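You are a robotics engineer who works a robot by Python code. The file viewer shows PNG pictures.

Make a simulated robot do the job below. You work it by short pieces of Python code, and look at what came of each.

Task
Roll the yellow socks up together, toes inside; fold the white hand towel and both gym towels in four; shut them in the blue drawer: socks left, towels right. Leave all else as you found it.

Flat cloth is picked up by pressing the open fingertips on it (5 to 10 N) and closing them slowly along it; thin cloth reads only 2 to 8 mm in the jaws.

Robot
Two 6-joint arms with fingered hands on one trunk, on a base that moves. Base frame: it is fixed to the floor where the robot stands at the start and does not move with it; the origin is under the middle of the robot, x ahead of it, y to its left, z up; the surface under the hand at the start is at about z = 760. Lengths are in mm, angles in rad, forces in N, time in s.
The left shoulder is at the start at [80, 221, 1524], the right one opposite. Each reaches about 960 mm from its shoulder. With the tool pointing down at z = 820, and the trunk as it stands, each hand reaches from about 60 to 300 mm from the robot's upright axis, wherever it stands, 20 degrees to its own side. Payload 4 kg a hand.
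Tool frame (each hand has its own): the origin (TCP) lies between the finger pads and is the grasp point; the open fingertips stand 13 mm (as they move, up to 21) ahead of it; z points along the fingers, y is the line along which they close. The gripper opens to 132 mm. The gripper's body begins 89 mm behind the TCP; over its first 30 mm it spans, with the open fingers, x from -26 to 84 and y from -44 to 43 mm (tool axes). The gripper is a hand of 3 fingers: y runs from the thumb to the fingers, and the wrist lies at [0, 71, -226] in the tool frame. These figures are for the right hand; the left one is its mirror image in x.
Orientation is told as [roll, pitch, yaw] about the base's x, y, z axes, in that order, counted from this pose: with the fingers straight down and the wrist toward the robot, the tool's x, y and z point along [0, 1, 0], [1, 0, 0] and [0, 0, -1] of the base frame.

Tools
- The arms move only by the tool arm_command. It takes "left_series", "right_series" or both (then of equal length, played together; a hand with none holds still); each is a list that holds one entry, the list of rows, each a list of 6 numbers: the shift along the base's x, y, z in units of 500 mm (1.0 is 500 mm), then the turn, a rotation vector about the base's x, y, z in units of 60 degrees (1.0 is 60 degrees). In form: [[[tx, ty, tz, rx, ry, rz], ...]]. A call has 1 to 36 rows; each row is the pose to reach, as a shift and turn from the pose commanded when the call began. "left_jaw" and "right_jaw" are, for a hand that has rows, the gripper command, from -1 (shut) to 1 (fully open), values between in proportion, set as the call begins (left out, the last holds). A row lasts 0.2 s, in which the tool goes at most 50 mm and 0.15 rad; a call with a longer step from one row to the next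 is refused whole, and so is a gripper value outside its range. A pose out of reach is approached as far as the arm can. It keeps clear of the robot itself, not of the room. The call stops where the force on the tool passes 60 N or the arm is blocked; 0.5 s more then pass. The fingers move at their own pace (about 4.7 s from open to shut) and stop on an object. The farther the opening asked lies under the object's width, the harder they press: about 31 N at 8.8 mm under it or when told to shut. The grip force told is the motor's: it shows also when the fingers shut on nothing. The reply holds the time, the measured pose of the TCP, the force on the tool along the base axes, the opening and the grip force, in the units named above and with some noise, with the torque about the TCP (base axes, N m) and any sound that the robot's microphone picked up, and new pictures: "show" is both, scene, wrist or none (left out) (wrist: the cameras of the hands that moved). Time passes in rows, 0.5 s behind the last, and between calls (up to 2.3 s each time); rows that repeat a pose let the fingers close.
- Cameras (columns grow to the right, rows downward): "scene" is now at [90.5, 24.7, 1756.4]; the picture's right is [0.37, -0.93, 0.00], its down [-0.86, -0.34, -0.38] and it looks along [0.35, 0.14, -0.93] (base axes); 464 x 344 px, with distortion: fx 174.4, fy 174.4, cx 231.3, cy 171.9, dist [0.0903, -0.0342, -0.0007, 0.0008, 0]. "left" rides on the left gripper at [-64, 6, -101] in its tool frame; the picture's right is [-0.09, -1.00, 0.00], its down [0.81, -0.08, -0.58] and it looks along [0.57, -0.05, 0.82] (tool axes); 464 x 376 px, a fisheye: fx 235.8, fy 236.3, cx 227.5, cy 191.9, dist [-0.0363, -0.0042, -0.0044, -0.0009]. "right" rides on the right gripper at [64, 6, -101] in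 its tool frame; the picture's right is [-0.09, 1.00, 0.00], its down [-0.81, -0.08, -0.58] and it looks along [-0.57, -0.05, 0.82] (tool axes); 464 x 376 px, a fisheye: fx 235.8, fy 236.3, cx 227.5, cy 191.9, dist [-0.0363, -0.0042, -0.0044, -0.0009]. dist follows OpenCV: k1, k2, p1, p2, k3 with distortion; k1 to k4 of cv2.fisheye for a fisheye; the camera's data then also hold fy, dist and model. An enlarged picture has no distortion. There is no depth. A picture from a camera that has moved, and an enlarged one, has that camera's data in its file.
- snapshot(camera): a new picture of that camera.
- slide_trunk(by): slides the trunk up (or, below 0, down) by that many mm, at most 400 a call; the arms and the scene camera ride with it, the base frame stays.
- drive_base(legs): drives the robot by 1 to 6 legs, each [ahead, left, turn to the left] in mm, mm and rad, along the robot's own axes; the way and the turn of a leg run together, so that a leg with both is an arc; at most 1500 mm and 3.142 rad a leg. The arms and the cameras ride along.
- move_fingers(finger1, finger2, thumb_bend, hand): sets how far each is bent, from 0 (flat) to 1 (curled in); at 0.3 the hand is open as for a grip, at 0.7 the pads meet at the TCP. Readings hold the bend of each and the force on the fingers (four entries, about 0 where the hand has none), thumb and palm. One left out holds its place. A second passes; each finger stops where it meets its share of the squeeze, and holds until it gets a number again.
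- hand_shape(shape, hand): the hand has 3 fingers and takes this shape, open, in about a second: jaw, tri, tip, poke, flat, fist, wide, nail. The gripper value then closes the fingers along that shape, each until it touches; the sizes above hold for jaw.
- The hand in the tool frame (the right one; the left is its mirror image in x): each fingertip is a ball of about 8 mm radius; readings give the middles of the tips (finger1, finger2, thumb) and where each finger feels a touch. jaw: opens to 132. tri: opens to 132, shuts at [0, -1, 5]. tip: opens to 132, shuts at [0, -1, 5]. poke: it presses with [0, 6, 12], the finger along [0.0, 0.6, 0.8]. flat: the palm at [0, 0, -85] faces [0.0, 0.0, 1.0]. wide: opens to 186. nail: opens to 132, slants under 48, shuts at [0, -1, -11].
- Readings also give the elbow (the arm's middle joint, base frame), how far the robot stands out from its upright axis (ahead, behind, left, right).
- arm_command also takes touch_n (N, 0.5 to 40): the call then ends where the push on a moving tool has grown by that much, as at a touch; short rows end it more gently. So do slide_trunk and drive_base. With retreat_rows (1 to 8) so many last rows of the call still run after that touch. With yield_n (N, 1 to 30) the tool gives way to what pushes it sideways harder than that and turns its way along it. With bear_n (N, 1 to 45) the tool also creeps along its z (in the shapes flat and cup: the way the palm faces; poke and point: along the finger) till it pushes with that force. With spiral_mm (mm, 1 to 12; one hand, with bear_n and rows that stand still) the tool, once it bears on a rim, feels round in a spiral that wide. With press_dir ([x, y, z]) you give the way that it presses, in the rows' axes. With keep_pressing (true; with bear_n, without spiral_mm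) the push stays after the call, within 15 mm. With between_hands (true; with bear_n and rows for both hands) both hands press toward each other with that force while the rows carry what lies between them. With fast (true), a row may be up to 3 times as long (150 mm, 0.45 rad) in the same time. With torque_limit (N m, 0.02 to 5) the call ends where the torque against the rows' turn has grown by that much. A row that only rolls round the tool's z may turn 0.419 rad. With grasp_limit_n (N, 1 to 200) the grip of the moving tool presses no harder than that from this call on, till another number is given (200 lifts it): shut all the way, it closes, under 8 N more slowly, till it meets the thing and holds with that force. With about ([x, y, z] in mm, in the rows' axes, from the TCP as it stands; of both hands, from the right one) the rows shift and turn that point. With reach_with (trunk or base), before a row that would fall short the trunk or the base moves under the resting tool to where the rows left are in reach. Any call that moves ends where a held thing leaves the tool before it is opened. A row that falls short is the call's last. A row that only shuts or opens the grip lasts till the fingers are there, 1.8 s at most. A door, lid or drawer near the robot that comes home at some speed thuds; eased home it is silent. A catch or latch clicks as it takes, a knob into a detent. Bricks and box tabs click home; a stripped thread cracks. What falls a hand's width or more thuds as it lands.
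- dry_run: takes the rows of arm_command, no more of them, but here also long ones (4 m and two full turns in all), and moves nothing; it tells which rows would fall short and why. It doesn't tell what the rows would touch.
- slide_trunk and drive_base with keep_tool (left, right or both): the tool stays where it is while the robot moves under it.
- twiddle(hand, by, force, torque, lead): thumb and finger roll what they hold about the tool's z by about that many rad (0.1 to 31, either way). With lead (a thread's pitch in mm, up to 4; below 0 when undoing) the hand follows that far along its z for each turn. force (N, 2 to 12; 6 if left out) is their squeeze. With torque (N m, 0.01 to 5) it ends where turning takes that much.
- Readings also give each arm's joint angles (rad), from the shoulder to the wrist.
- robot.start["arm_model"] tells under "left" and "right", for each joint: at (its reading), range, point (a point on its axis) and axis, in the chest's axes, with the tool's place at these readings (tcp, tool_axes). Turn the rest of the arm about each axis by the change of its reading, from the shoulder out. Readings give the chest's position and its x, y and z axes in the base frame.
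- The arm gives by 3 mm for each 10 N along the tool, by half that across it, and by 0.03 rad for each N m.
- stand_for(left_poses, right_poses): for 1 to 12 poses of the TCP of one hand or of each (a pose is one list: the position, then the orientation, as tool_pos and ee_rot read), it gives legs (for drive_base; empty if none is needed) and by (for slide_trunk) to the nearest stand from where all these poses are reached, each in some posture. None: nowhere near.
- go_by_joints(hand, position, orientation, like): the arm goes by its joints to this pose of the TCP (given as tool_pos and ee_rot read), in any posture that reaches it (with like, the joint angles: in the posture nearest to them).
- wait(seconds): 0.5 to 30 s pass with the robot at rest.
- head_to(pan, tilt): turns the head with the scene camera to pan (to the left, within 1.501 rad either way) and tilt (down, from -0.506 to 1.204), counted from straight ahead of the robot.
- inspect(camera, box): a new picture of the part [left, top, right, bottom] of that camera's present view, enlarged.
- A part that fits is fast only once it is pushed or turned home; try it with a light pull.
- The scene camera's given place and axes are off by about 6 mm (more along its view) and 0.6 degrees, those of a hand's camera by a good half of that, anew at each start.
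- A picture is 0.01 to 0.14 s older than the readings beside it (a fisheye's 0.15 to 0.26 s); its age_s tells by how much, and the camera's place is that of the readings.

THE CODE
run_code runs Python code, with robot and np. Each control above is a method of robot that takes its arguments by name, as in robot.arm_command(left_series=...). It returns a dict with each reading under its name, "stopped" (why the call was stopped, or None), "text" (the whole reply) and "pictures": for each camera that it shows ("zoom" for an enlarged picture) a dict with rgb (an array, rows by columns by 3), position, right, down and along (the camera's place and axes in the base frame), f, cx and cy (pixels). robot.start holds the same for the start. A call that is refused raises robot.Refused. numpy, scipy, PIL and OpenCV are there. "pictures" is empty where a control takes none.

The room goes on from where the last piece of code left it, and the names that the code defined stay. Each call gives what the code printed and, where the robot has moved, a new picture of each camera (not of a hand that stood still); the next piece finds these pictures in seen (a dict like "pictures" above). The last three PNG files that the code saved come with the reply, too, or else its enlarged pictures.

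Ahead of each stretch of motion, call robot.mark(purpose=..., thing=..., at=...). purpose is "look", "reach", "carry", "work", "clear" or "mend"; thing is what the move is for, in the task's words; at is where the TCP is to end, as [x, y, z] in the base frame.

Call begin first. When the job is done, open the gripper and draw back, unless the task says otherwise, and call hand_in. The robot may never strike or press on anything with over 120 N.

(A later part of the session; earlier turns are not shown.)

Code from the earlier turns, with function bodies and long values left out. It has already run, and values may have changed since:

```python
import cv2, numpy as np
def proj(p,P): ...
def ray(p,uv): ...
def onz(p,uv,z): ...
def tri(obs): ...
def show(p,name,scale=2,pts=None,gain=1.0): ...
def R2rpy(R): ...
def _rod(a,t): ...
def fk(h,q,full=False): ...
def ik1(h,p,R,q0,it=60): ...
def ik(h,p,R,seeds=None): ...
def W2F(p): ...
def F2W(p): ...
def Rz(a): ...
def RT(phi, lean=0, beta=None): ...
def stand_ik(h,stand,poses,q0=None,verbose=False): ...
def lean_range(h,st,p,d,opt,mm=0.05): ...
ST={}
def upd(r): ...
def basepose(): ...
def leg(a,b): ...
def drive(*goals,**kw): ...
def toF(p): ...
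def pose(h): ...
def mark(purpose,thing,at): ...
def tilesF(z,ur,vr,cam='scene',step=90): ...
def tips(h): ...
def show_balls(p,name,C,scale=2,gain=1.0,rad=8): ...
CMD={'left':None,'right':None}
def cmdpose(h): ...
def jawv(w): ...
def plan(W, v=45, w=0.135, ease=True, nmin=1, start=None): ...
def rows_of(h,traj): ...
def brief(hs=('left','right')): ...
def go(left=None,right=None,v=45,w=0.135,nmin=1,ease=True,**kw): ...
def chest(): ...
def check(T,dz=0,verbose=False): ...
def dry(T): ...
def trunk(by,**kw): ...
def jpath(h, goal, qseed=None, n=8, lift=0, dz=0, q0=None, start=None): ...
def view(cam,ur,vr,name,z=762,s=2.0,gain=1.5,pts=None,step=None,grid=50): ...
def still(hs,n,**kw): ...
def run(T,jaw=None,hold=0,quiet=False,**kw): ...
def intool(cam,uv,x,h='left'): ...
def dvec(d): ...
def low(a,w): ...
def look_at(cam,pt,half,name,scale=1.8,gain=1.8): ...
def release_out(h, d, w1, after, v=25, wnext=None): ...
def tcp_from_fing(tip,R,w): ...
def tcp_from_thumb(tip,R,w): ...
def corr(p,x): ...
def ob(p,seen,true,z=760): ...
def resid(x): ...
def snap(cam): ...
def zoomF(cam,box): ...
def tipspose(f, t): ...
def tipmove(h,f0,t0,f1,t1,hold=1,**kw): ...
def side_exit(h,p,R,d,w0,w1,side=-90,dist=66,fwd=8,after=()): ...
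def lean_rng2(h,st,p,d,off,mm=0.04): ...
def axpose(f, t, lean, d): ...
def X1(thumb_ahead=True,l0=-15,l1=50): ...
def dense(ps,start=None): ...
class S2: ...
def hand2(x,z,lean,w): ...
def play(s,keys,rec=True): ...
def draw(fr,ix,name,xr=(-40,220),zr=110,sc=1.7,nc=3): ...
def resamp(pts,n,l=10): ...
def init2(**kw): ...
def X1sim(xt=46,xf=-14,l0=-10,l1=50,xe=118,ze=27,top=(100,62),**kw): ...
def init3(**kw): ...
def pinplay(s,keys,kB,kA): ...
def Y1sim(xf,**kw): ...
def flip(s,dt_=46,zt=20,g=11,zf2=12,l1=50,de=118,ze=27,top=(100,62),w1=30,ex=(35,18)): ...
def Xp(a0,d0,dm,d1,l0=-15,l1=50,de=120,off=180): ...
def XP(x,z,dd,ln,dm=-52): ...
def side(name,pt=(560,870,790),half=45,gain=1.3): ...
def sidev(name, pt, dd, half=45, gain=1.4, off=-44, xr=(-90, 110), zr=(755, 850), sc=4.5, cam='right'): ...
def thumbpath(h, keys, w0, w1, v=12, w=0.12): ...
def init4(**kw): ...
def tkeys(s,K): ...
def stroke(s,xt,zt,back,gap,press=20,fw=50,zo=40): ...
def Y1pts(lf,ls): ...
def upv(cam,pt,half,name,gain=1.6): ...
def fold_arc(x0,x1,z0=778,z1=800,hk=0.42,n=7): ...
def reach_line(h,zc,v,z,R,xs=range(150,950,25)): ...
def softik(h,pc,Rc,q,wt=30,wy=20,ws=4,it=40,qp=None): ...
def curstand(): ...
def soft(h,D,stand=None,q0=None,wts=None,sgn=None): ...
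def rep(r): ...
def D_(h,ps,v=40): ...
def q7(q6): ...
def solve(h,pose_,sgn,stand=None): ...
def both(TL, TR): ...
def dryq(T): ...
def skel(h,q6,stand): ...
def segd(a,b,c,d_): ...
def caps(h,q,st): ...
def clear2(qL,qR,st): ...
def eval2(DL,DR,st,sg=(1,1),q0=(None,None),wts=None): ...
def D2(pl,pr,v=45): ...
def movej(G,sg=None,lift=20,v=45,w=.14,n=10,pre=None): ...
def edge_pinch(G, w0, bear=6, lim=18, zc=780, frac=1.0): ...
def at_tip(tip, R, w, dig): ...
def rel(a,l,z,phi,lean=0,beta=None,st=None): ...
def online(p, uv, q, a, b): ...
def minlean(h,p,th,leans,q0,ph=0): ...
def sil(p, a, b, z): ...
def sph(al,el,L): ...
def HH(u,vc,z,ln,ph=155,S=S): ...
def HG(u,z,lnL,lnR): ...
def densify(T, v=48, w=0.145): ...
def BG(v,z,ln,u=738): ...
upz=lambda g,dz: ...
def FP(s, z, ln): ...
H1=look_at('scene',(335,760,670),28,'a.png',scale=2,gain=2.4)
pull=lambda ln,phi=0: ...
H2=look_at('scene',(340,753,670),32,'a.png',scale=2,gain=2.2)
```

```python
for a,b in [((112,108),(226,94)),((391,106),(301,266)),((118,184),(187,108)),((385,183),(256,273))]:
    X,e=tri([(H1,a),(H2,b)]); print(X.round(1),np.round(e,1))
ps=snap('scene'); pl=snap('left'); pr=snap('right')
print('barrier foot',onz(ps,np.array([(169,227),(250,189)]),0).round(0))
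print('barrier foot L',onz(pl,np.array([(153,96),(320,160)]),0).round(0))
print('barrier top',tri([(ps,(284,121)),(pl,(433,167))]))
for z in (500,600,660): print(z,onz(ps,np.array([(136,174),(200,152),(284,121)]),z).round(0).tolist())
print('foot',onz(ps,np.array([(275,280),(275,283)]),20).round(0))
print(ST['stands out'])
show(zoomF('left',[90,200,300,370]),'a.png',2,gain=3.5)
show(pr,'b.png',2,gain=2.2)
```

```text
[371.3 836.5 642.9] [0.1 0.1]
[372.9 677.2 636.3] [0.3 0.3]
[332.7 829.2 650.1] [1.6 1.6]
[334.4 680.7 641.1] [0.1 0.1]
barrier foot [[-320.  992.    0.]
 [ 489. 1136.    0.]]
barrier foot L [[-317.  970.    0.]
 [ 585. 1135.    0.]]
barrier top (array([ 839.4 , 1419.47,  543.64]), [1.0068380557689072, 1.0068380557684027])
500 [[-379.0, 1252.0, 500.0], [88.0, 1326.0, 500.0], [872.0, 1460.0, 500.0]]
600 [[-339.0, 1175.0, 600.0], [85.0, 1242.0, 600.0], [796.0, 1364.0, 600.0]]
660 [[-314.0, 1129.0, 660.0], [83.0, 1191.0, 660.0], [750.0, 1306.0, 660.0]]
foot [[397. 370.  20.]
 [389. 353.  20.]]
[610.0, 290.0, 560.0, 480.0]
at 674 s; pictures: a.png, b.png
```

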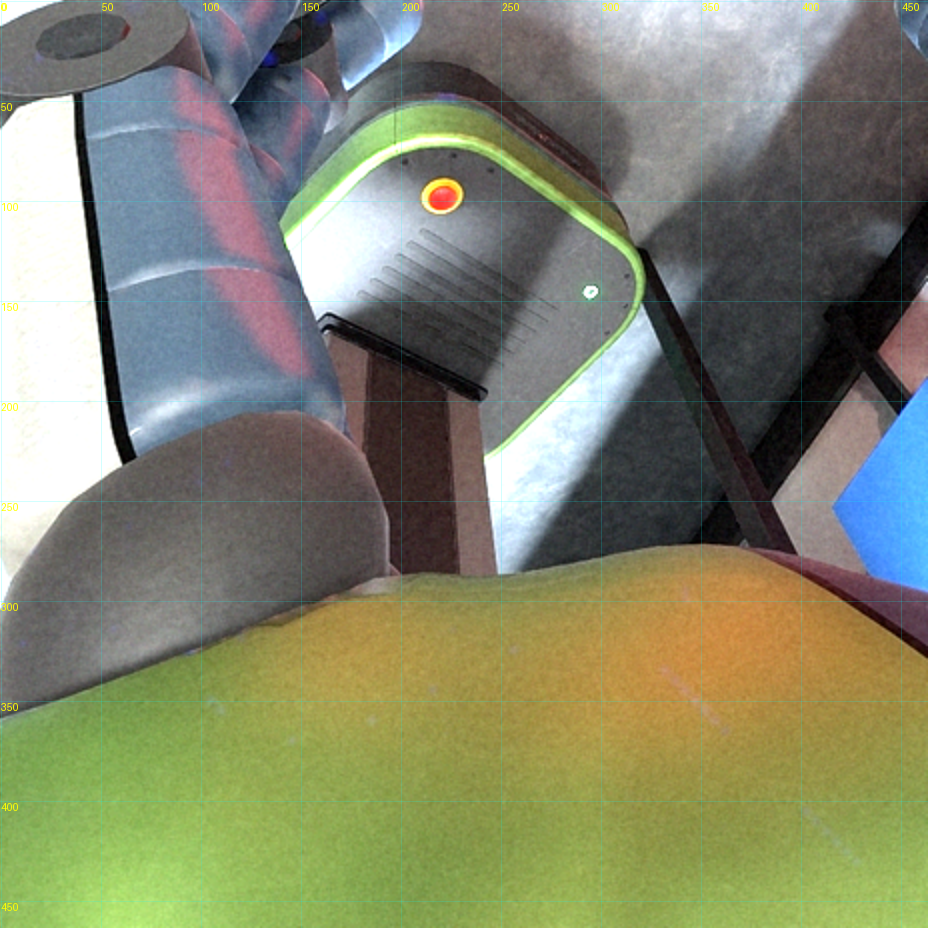

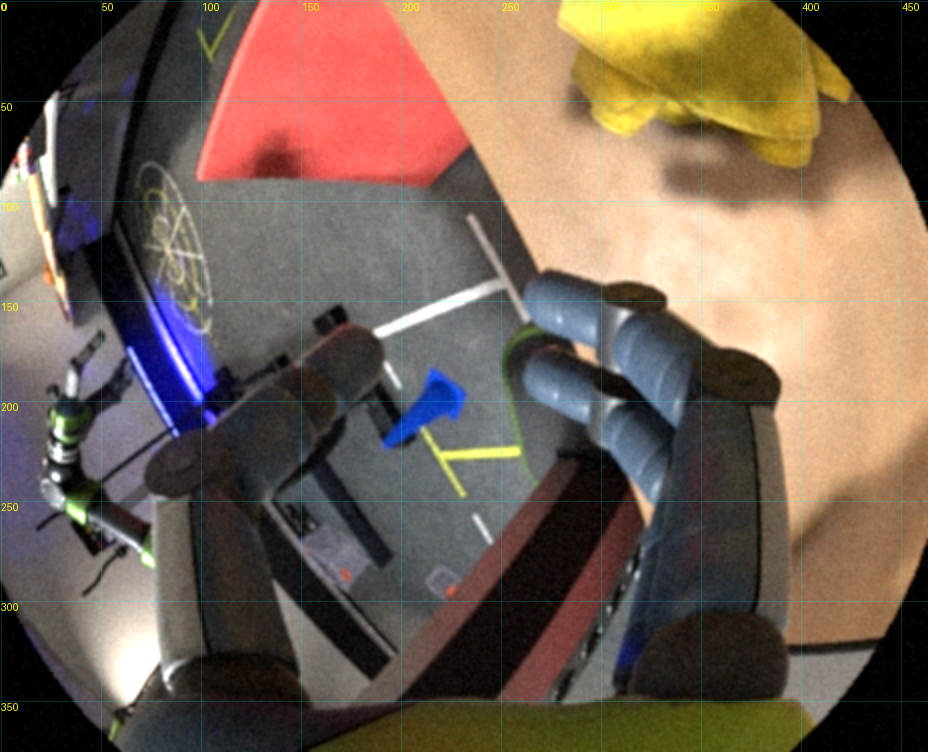

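```python
RH=RT(0,72,180)
gL=(np.array([258,755,668.]),RH); gR=(np.array([516,829,865.]),RT(-38,5,-38))
for h,g,sg in (('left',gL,-1),('right',gR,1)): print(solve(h,g,sg))
T=movej({'left':gL,'right':gR},sg={'left':-1,'right':1},lift={'left':0,'right':5})
T=densify(T); print(len(T['left']),dryq(T))
for h in T: print(h,np.array([p for p,_ in T[h]])[::3].round(0).tolist())
r=eval2(T['left'],T['right'],curstand(),q0=(ST['left_joint angles'],ST['right_joint angles'])); print(r[2:])
```

```text
(array([-0.37,  0.06,  1.16,  0.55, -0.93, -1.17]), array([0.01, 0.01]), np.float64(3.649381196584128e-05))
(array([ 0.35,  0.48,  1.4 ,  0.8 , -1.78,  1.81]), array([0.  , 0.01]), np.float64(4.6268757169025786e-05))
26 ['left hand would fall short: row 24, 25, 26 (row 24: joint 6 at its end (1 is at the shoulder); short by 17.0 mm and 3.019 rad; another posture of the arm reaches the last pose; with reach_with the robot looks for a place from which the rows are in reach)']
left [[-238.0, 933.0, 874.0], [-189.0, 978.0, 846.0], [-126.0, 1007.0, 823.0], [-53.0, 1017.0, 804.0], [25.0, 1006.0, 784.0], [101.0, 972.0, 763.0], [169.0, 918.0, 738.0], [222.0, 848.0, 708.0], [254.0, 769.0, 674.0]]
right [[409.0, 770.0, 875.0], [417.0, 775.0, 873.0], [429.0, 783.0, 870.0], [445.0, 792.0, 867.0], [460.0, 801.0, 865.0], [475.0, 809.0, 864.0], [491.0, 817.0, 864.0], [506.0, 824.0, 864.0], [514.0, 828.0, 865.0]]
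(np.float64(0.28794270176548714), np.float64(0.001897425448947808), np.float64(271.1601561949201), np.float64(226.66259904783414))
at 674 s; pictures: scene
```

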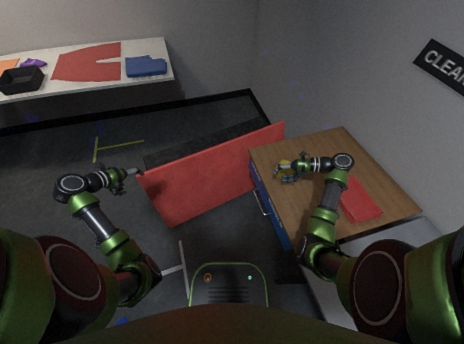

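```python
_rows0=rows_of
def rows_of(h,T):
    rows=np.array(_rows0(h,T),float); k=np.pi/3; prev=np.zeros(3)
    for r in rows:
        rv=r[3:]*k; m=np.linalg.norm(rv)
        if m>1e-6:
            alt=rv-2*np.pi*rv/m
            if np.linalg.norm(alt-prev)<np.linalg.norm(rv-prev): rv=alt
        r[3:]=rv/k; prev=rv
    return rows.tolist()
print(dryq(T))
```

```text
['every row is in reach']
at 674 s; pictures: scene
```

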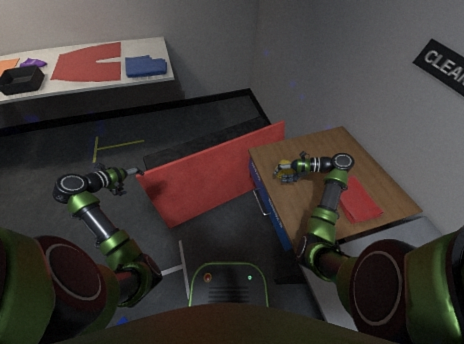

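```python
mark('reach','blue drawer',(345,755,640))
run(T,jaw={'left':52,'right':118})
H3=snap('left'); show(H3,'a.png',2,gain=2.0,pts=[(333,680,642),(333,755,642),(333,829,642),(372,836,642),(372,677,642)])
view('right',(400,620),(740,960),'b.png',z=775,s=3.5)
```

```text
left p [256.9 755.1 668.4] y [0.31 0.01 0.95] z [ 0.95  0.   -0.31] F [ 2.4 -5.8 -0.3] w 51.7 g 0.0 tipz [699.8 700.1 633.5] ff [0.1, 0.0, 0.0, 0.0, 0.0, 0.0] q [-0.37  0.04  1.18  0.55 -0.94 -1.16]
  right p [516.1 827.8 865.5] y [ 0.79 -0.61 -0.09] z [-0.07  0.05 -1.  ] F [-0.1 -0.4 -0.3] w 118.2 g 0.1 tipz [854.5 854.4 868.6] ff [0.0, 0.0, 0.0, 0.0, 0.0, 0.0] q [ 0.35  0.47  1.42  0.81 -1.79  1.81]
at 680 s; pictures: scene, right, left, a.png, b.png
```

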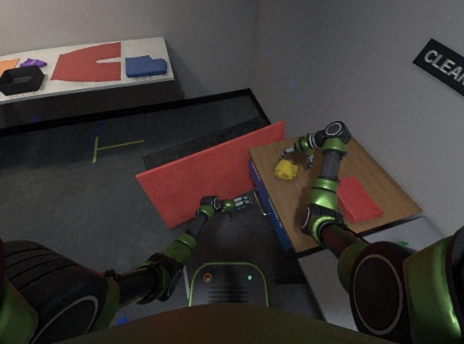

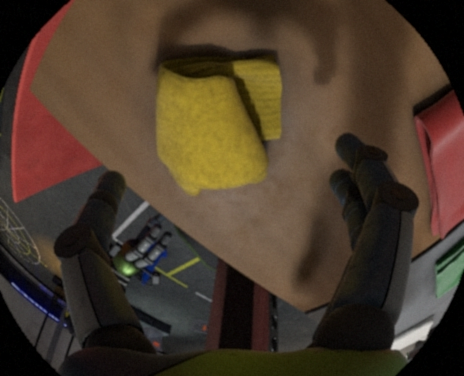

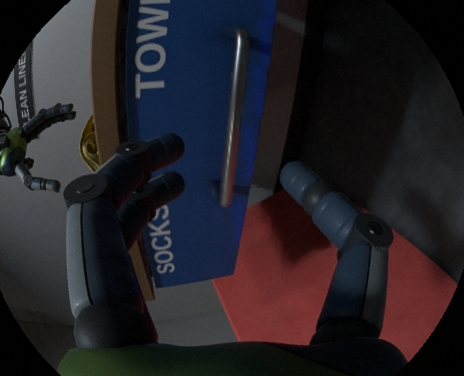

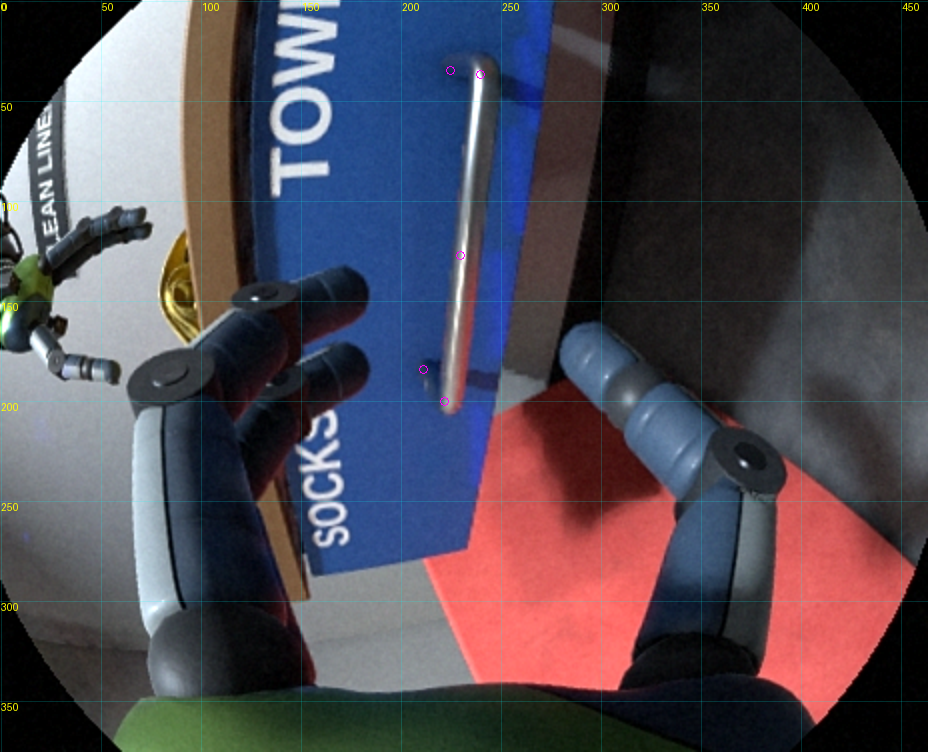

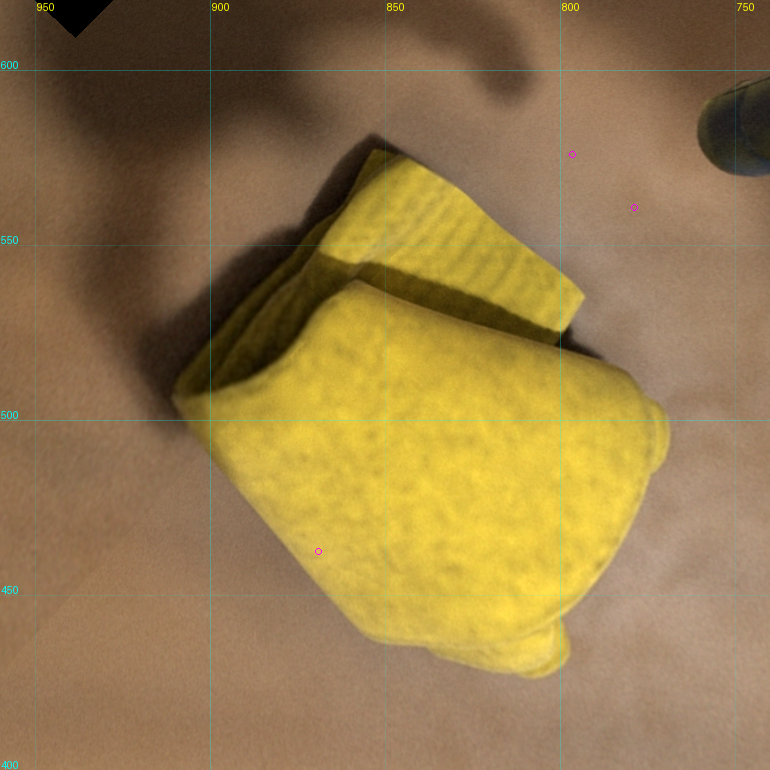

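```python
RH=RT(0,82,180)
T=plan({'left':[((295,755,648),RH),((341,755,639),RH)]},v=16); print(dryq(T))
run(T,quiet=True)
still(['left'],2,jaw={'left':0},grasp_limit_n=40,quiet=True)
r=still(['left'],8)
F0=W2F(ST['left_force'])
mark('work','blue drawer',(0,755,639))
r=go(left=[((301,755,639),RH)],v=8,touch_n=35)
show(snap('left'),'a.png',1.6,gain=2.0)
```

```text
['every row is in reach']
  note: ['left_mean force: [4.65, -5.42, -0.47]', 'left_touch: [-, -, [-0.1, -0.6, -2.2]]', 'right_mean force: [-0.07, -0.51, -0.49]']
  note: ['left_mean force: [11.57, -3.1, -1.18]', 'left_touch: [-, -, [0.1, -1.2, -2.1]]', 'right_mean force: [0.71, -0.17, -0.41]']
  left p [342.6 754.9 638. ] y [0.14 0.   0.99] z [ 0.99 -0.   -0.14] F [10.8 -5.1 -1.2] w 0.0 g 30.8 tipz [639.5 638.1 636.1] ff [0.0, 0.0, 0.0, 0.1, 27.0, 0.0] q [-0.5   0.39  0.46  1.1  -0.56 -1.66]
  left p [301.2 754.6 637.5] y [0.14 0.   0.99] z [ 0.99 -0.   -0.14] F [ 6.5 -6.7 -0.4] w 0.0 g 30.6 tipz [639.  636.9 636.1] ff [0.1, 0.0, 0.1, 0.1, 0.0, 0.1] q [-0.42  0.24  0.69  0.98 -0.65 -1.58]
at 689 s; pictures: scene, left, a.png
```

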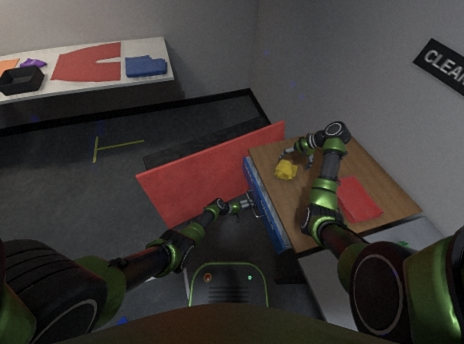

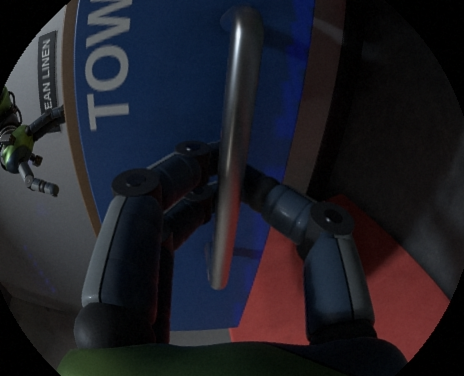

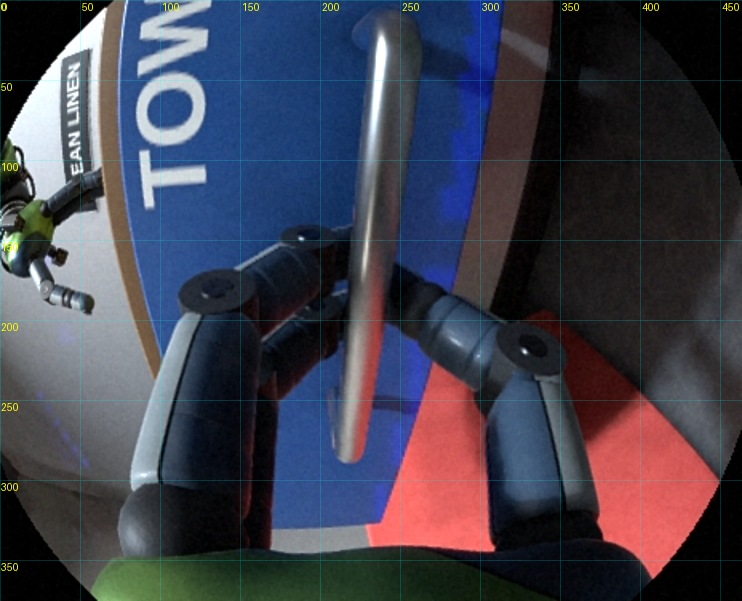

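```python
T=plan({'left':[((81,755,638.5),RH)]},v=22); r=soft('left',T['left']); print(rep(r),dryq(T))
run(T,hold=1)
D1=look_at('scene',(230,760,680),75,'a.png',scale=2,gain=2.0)
show(snap('left'),'b.png',1.6,gain=2.0)
```

```text
start dev [ 0. -0.] max tilt 0 yaw 0 end [ 0. -0.] perr 0.0 dq 0.07 ['every row is in reach']
  left p [ 80.6 754.  637.5] y [0.14 0.01 0.99] z [ 0.99 -0.   -0.14] F [ 6.4 -7.4 -0.3] w 0.0 g 30.9 tipz [639.  636.8 636.1] ff [0.0, 0.0, 0.1, 0.0, 0.1, 0.0] q [ 0.19 -0.06  1.07  0.84 -1.11 -1.9 ]
at 692 s; pictures: scene, left, a.png, b.png
```

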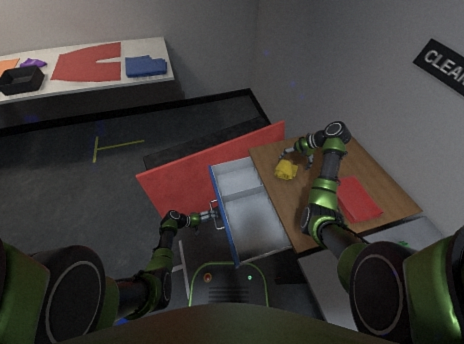

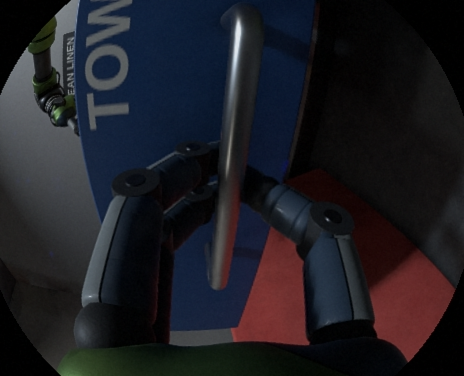

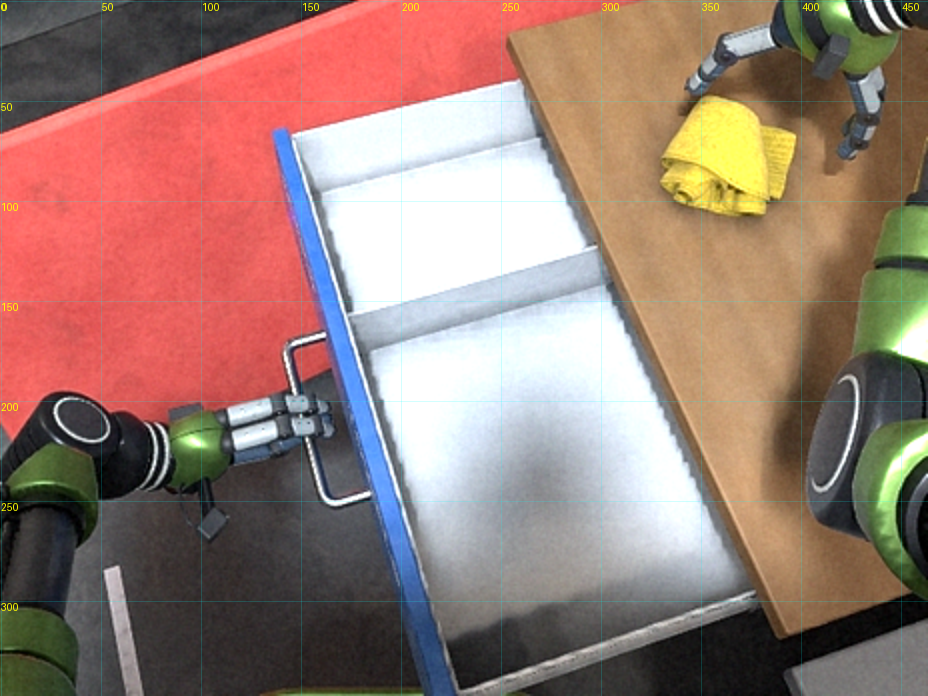

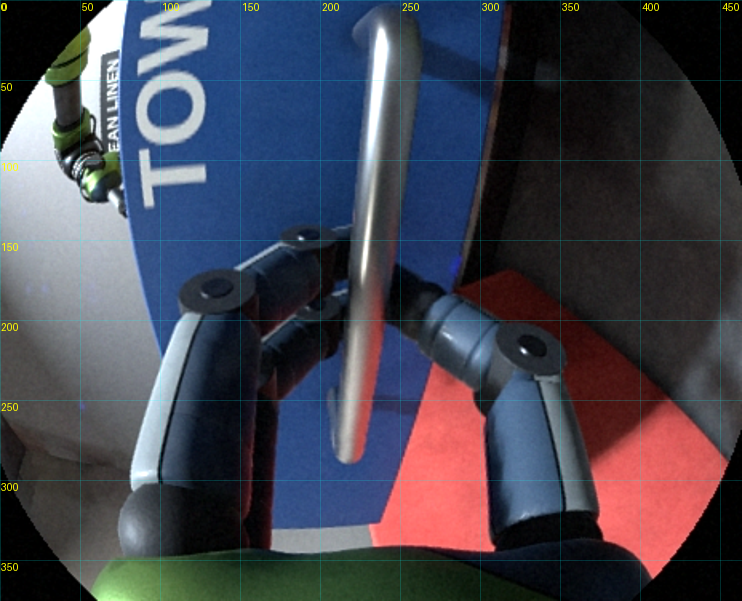

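```python
T=plan({'left':[((-170,755,638),RH)]},v=12,ease=False); r=soft('left',T['left']); print(rep(r),dryq(T),len(T['left']))
mark('work','blue drawer',(-100,755,638))
r=run(T,touch_n=12)
D1=look_at('scene',(150,760,680),85,'a.png',scale=2,gain=1.7)
```

```text
start dev [ 0. -0.] max tilt 0 yaw 0 end [ 0. -0.] perr 0.0 dq 0.04 ['every row is in reach'] 21
  note: ["stopped in row 16 (left hand): the force on the tool changed by as much as was asked; the commanded pose now lies on the row's line, as far along as the tool got"]
  STOPPED stopped in row 16 (left hand): the force on the tool changed by as much as was asked; the commanded pose now lies on the row's line, as far along as the tool got
  left p [-85.6 753.2 636.9] y [0.14 0.01 0.99] z [ 0.99 -0.   -0.14] F [ 9.  -6.4 -0.3] w 0.0 g 30.7 tipz [638.4 636.2 635.5] ff [0.0, 0.0, 0.1, 0.0, 0.0, 0.1] q [ 0.74  0.03  0.97  0.66 -1.42 -2.26]
at 700 s; pictures: scene, left, a.png
```

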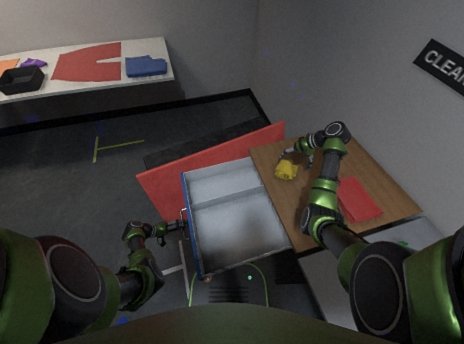

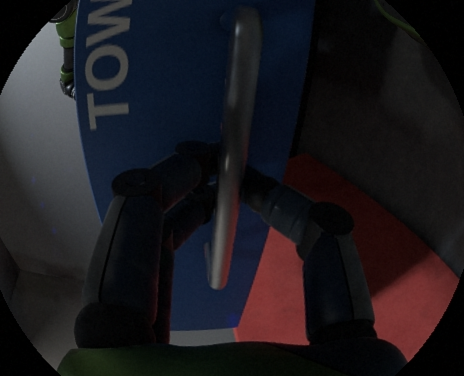

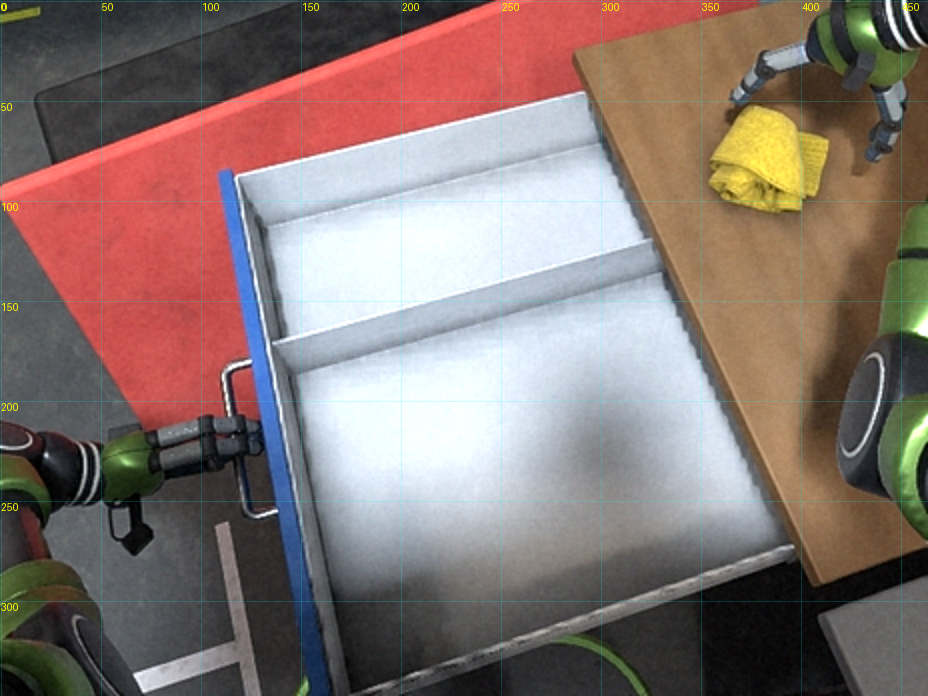

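```python
D2_=look_at('right',(80,800,680),80,'a.png',scale=2,gain=2.2)
D3=look_at('scene',(-10,870,680),34,'b.png',scale=2,gain=1.7)
D4=look_at('scene',(0,560,680),34,'c.png',scale=2,gain=1.9)
print(D2_['position'],D3['position'])
```

```text
[565.82 870.12 966.3 ] [  55.63  425.1  1570.52]
at 700 s; pictures: a.png, b.png, c.png
```

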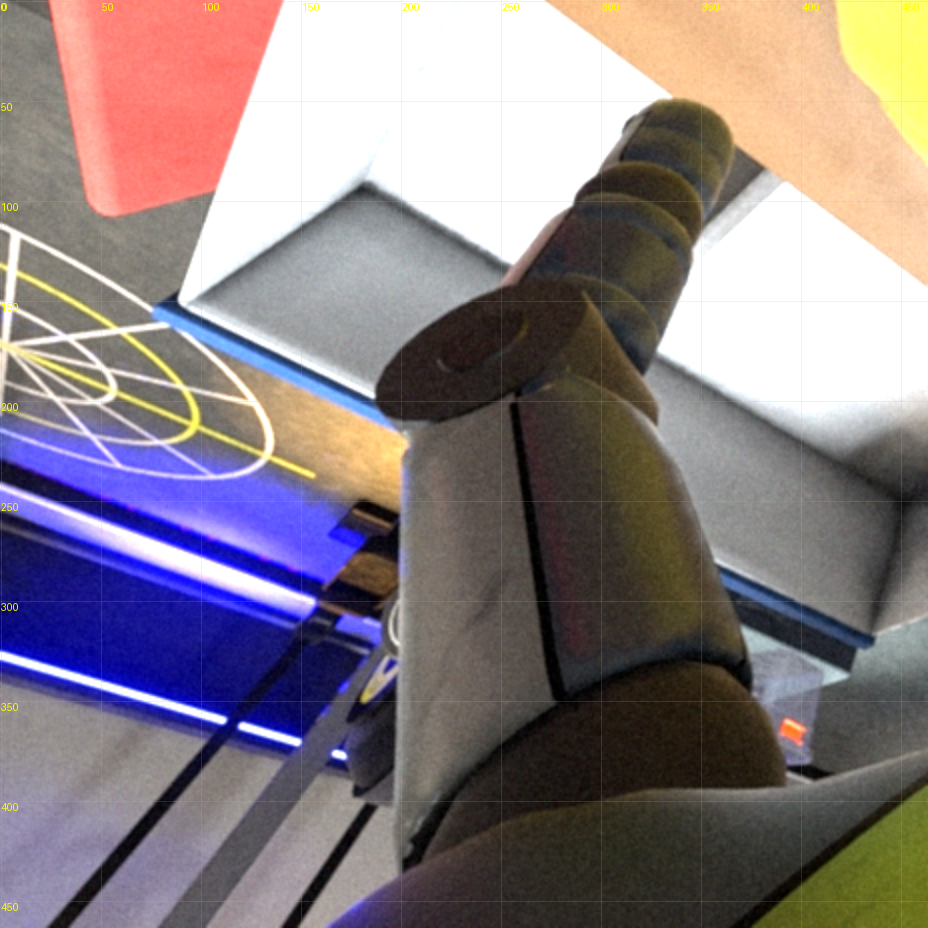

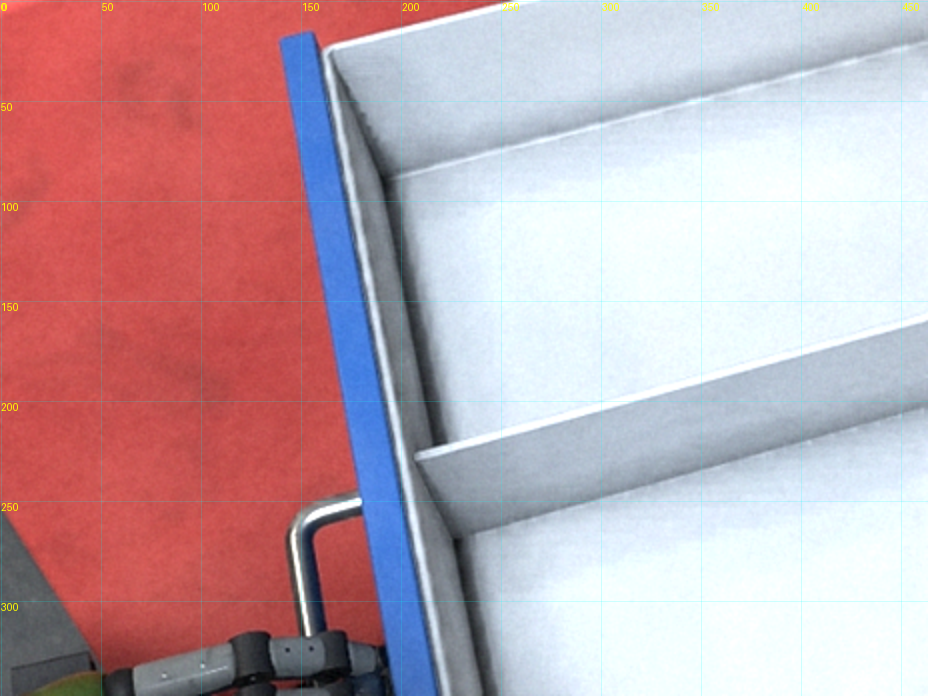

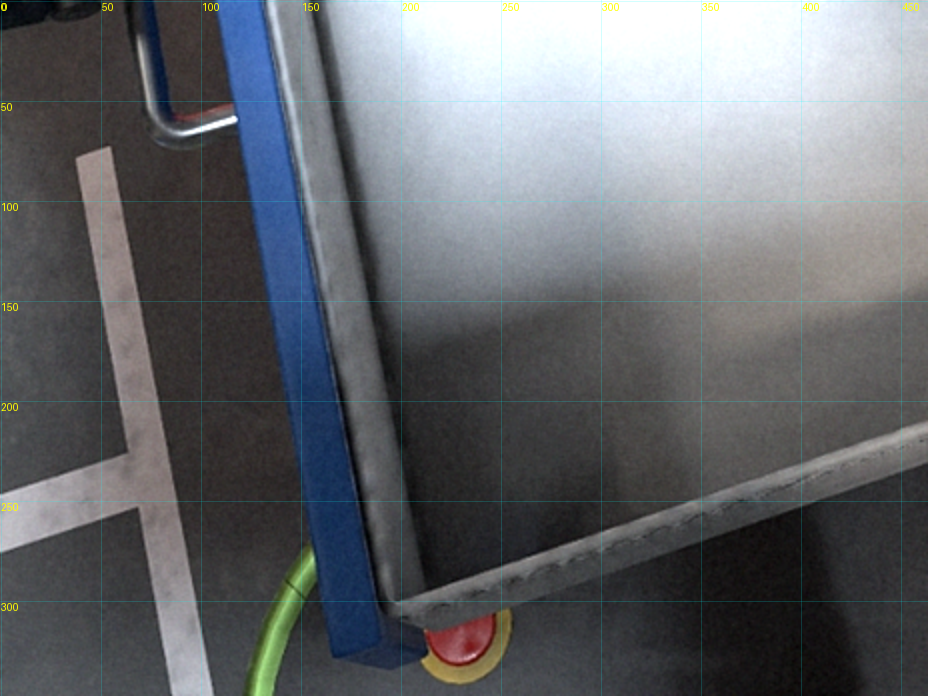

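```python
for nm,a,b in [('left wall top',(D3,(165,27)),(D2_,(94,149))),('left floor',(D3,(192,89)),(D2_,(183,90))),('right top',(D4,(197,300)),(D2_,(435,315))),('blue top L',(D3,(156,15)),(D2_,(77,152)))]:
    X,e=tri([a,b]); print(nm,X.round(1),np.round(e,1))
def onu(p,uv,u):
    d=ray(p,uv)[0]; return p['position']+d*(u-p['position'][0])/d[0]
def onv(p,uv,v):
    d=ray(p,uv)[0]; return p['position']+d*(v-p['position'][1])/d[1]
for zf in (590,600,610):
    b=onz(D3,np.array([(227,269)]),zf)[0]; print(zf,'divider foot',b.round(0),'top',onv(D3,(208,229),b[1]).round(0),'left foot',onz(D3,np.array([(192,89)]),zf)[0].round(0))
print('right floor corner',[onz(D2_,np.array([(449,250)]),z)[0].round(0) for z in (590,600,610)])
view('scene',(-120,480),(440,1080),'a.png',z=600,s=1.45)
```

```text
left wall top [ -39.8 1016.2  717.9] [1.3 1.3]
left floor [ -38.2 1016.   600.1] [0.2 0.2]
right top [-36.7 495.1 720.5] [0.7 0.7]
blue top L [ -44.7 1025.   726.6] [1. 1.]
590 divider foot [-39. 826. 590.] top [-39. 826. 686.] left foot [ -39. 1022.  590.]
600 divider foot [-38. 822. 600.] top [-38. 822. 695.] left foot [ -38. 1016.  600.]
610 divider foot [-37. 818. 610.] top [-37. 818. 704.] left foot [ -37. 1010.  610.]
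right floor corner [array([-65., 487., 590.]), array([-48., 497., 600.]), array([-31., 508., 610.])]
at 700 s; pictures: a.png
```

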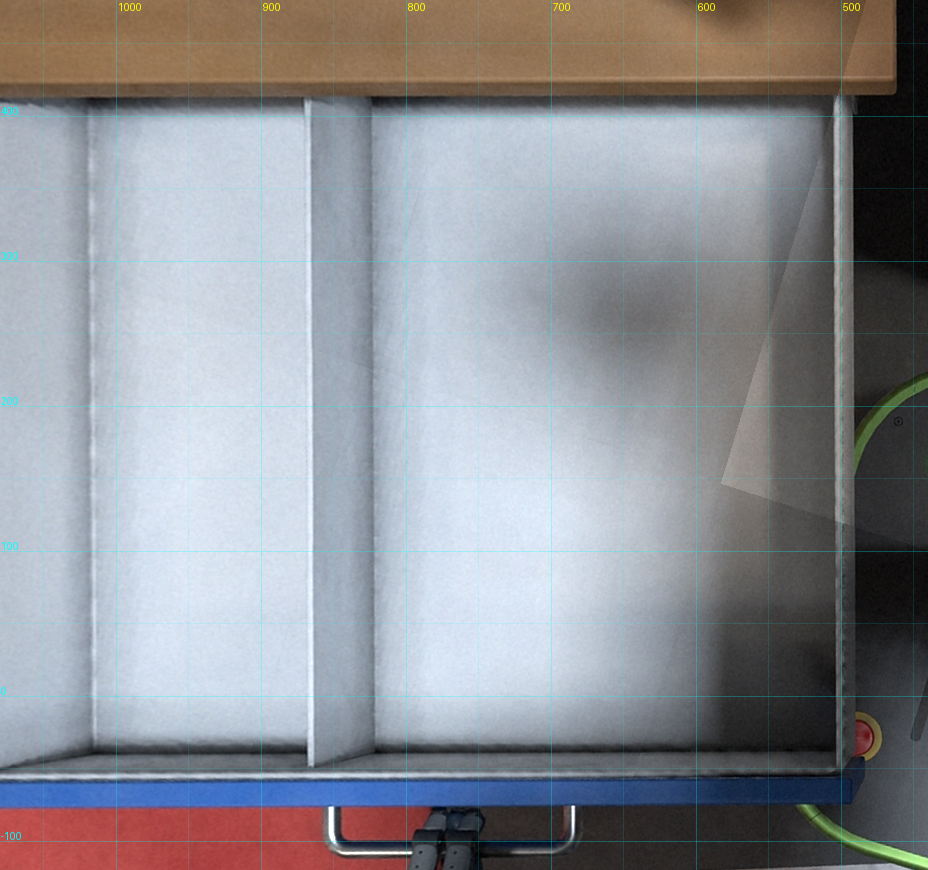

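```python
def QP(q,p,z): return dvec(-38)*q+dvec(52)*p+np.array([0,0,z])
CMD['left']=None
p,R=cmdpose('left')
mark('clear','blue drawer',(-150,755,700))
run({'left':[(p+[2,0,1],RH)]*7},jaw={'left':44},quiet=True)
gL=rel(500,260,960,-45,10,135); print(gL[0].round(0),solve('left',gL,-1))
gR=(QP(-122,982,865),RT(-38,4,-38))
WL=[((-120,755,641),RH),((-145,755,665),RH),((-150,775,760),RT(5,62,182)),((-120,830,880),RT(18,30,195)),gL]
TL=plan({'left':WL},v=40,w=.13)['left']; r=soft('left',TL); print(rep(r))
T=both(r[0],plan({'right':[gR]},v=10)['right']); T=densify(T); d=dryq(T); print(d)
if d==['every row is in reach']:
    mark('reach','yellow socks',QP(-122,982,780))
    run(T,jaw={'left':62})
    view('scene',(-120,480),(440,1080),'a.png',z=600,s=1.45)
    view('right',(400,620),(740,960),'b.png',z=772,s=3.5)
    show(snap('left'),'c.png',2,gain=1.6)
```

```text
note: ['left_mean force: [3.9, -5.85, -0.62]', 'right_mean force: [0.22, -1.08, 0.08]']
[-76. 880. 960.] (array([-0.13,  0.04,  2.27, -0.85, -1.87, -1.72]), array([28.21, 41.53]), np.float64(0.9335597123124951))
start dev [ 0. -0.] max tilt 38 yaw 39 end [38. 39.] perr 1.2 dq 0.26
['every row is in reach']
  left p [-73.7 880.8 961. ] y [ 0.75 -0.34  0.57] z [ 0.66  0.27 -0.7 ] F [ 1.6 -3.  -1.1] w 61.2 g 0.0 tipz [974.7 985.2 935.5] ff [0.0, 0.0, 0.0, 0.0, 0.1, 0.0] q [ 0.32  0.03  2.29  0.04 -1.88 -1.67]
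  right p [509.3 848.1 865.3] y [ 0.79 -0.61 -0.07] z [-0.05  0.05 -1.  ] F [-0.3  0.1 -0.8] w 118.2 g 0.0 tipz [855.4 855.2 867.3] ff [0.0, 0.0, 0.1, 0.0, 0.0, 0.1] q [ 0.32  0.51  1.37  0.78 -1.75  1.82]
at 706 s; pictures: scene, right, left, a.png, b.png, c.png
```

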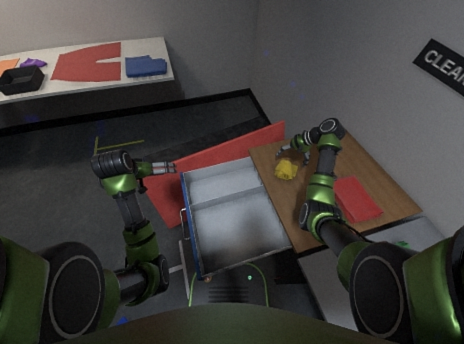

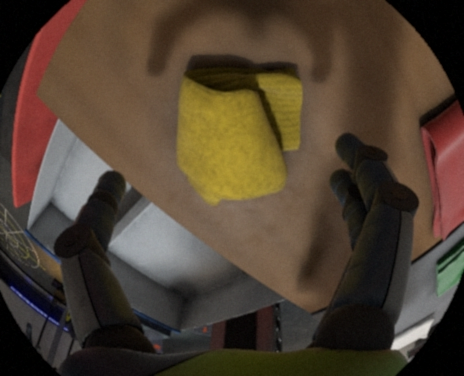

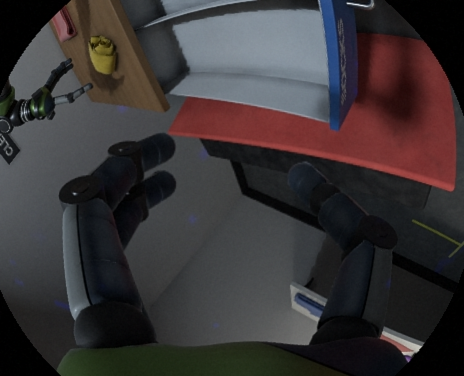

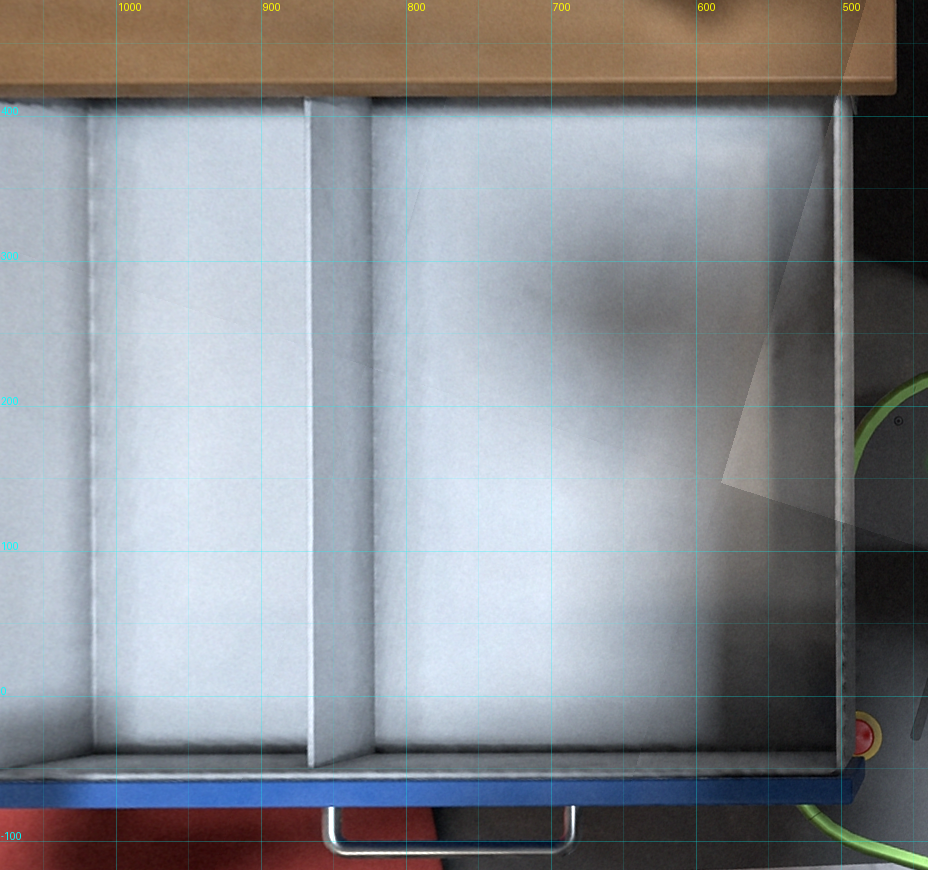

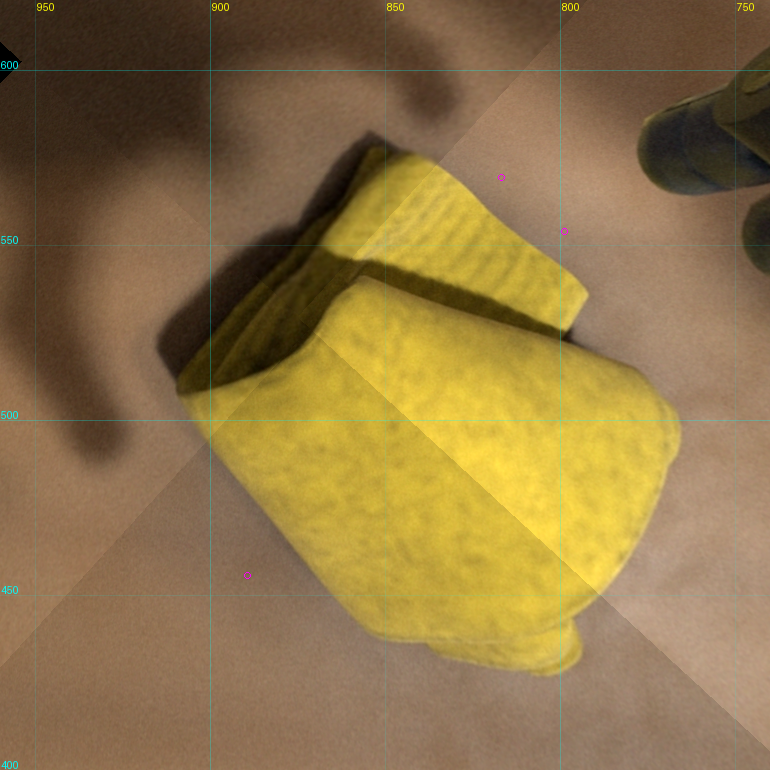

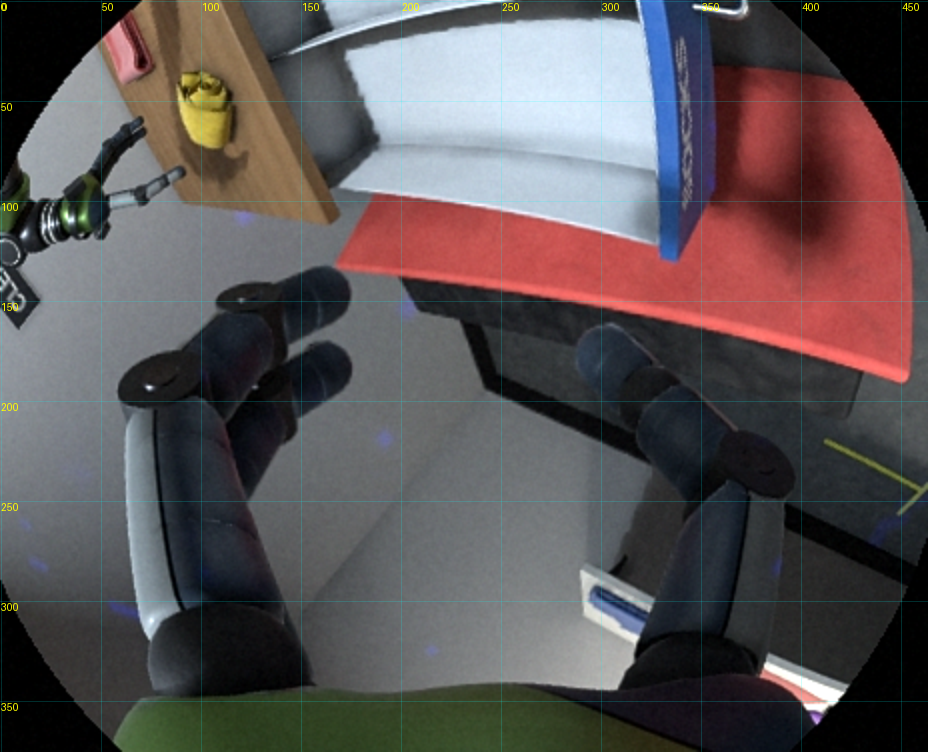

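```python
Z=zoomF('left',[110,0,230,110]); 
pts=[(u,v,601) for u in (400,450,500) for v in (826,1016)]
show(Z,'c.png',2,gain=3,pts=pts); print(proj(Z,np.array(pts,float)).round(0))
go(right=[(QP(-119,984,860),RT(-38,4,-38))],quiet=True)
trunk(-78); brief(['right'])
print(tips('right').round(1))
show(snap('right'),'a.png',2,gain=1.6)
look_at('left',(500,840,785),30,'b.png',scale=1.8,gain=1.8)
```

```text
[[267. 162.]
 [342. 364.]
 [239. 171.]
 [317. 362.]
 [214. 179.]
 [294. 360.]]
trunk None [-36.9, 328.8, 1251.5]
  right p [513.  846.9 783. ] y [ 0.79 -0.61 -0.07] z [-0.06  0.05 -1.  ] F [ 0.2 -0.2  0.4] w 118.2 g 0.2 tipz [773.1 772.9 785. ] ff [0.1, 0.1, 0.0, 0.0, 0.0, 0.0] q [ 0.32  0.51  1.35  0.78 -1.75  1.8 ]
[[572.9 815.5 773.1]
 [557.7 797.6 772.9]
 [459.2 888.1 785. ]]
at 708 s; pictures: scene, right, left, c.png, a.png, b.png
```

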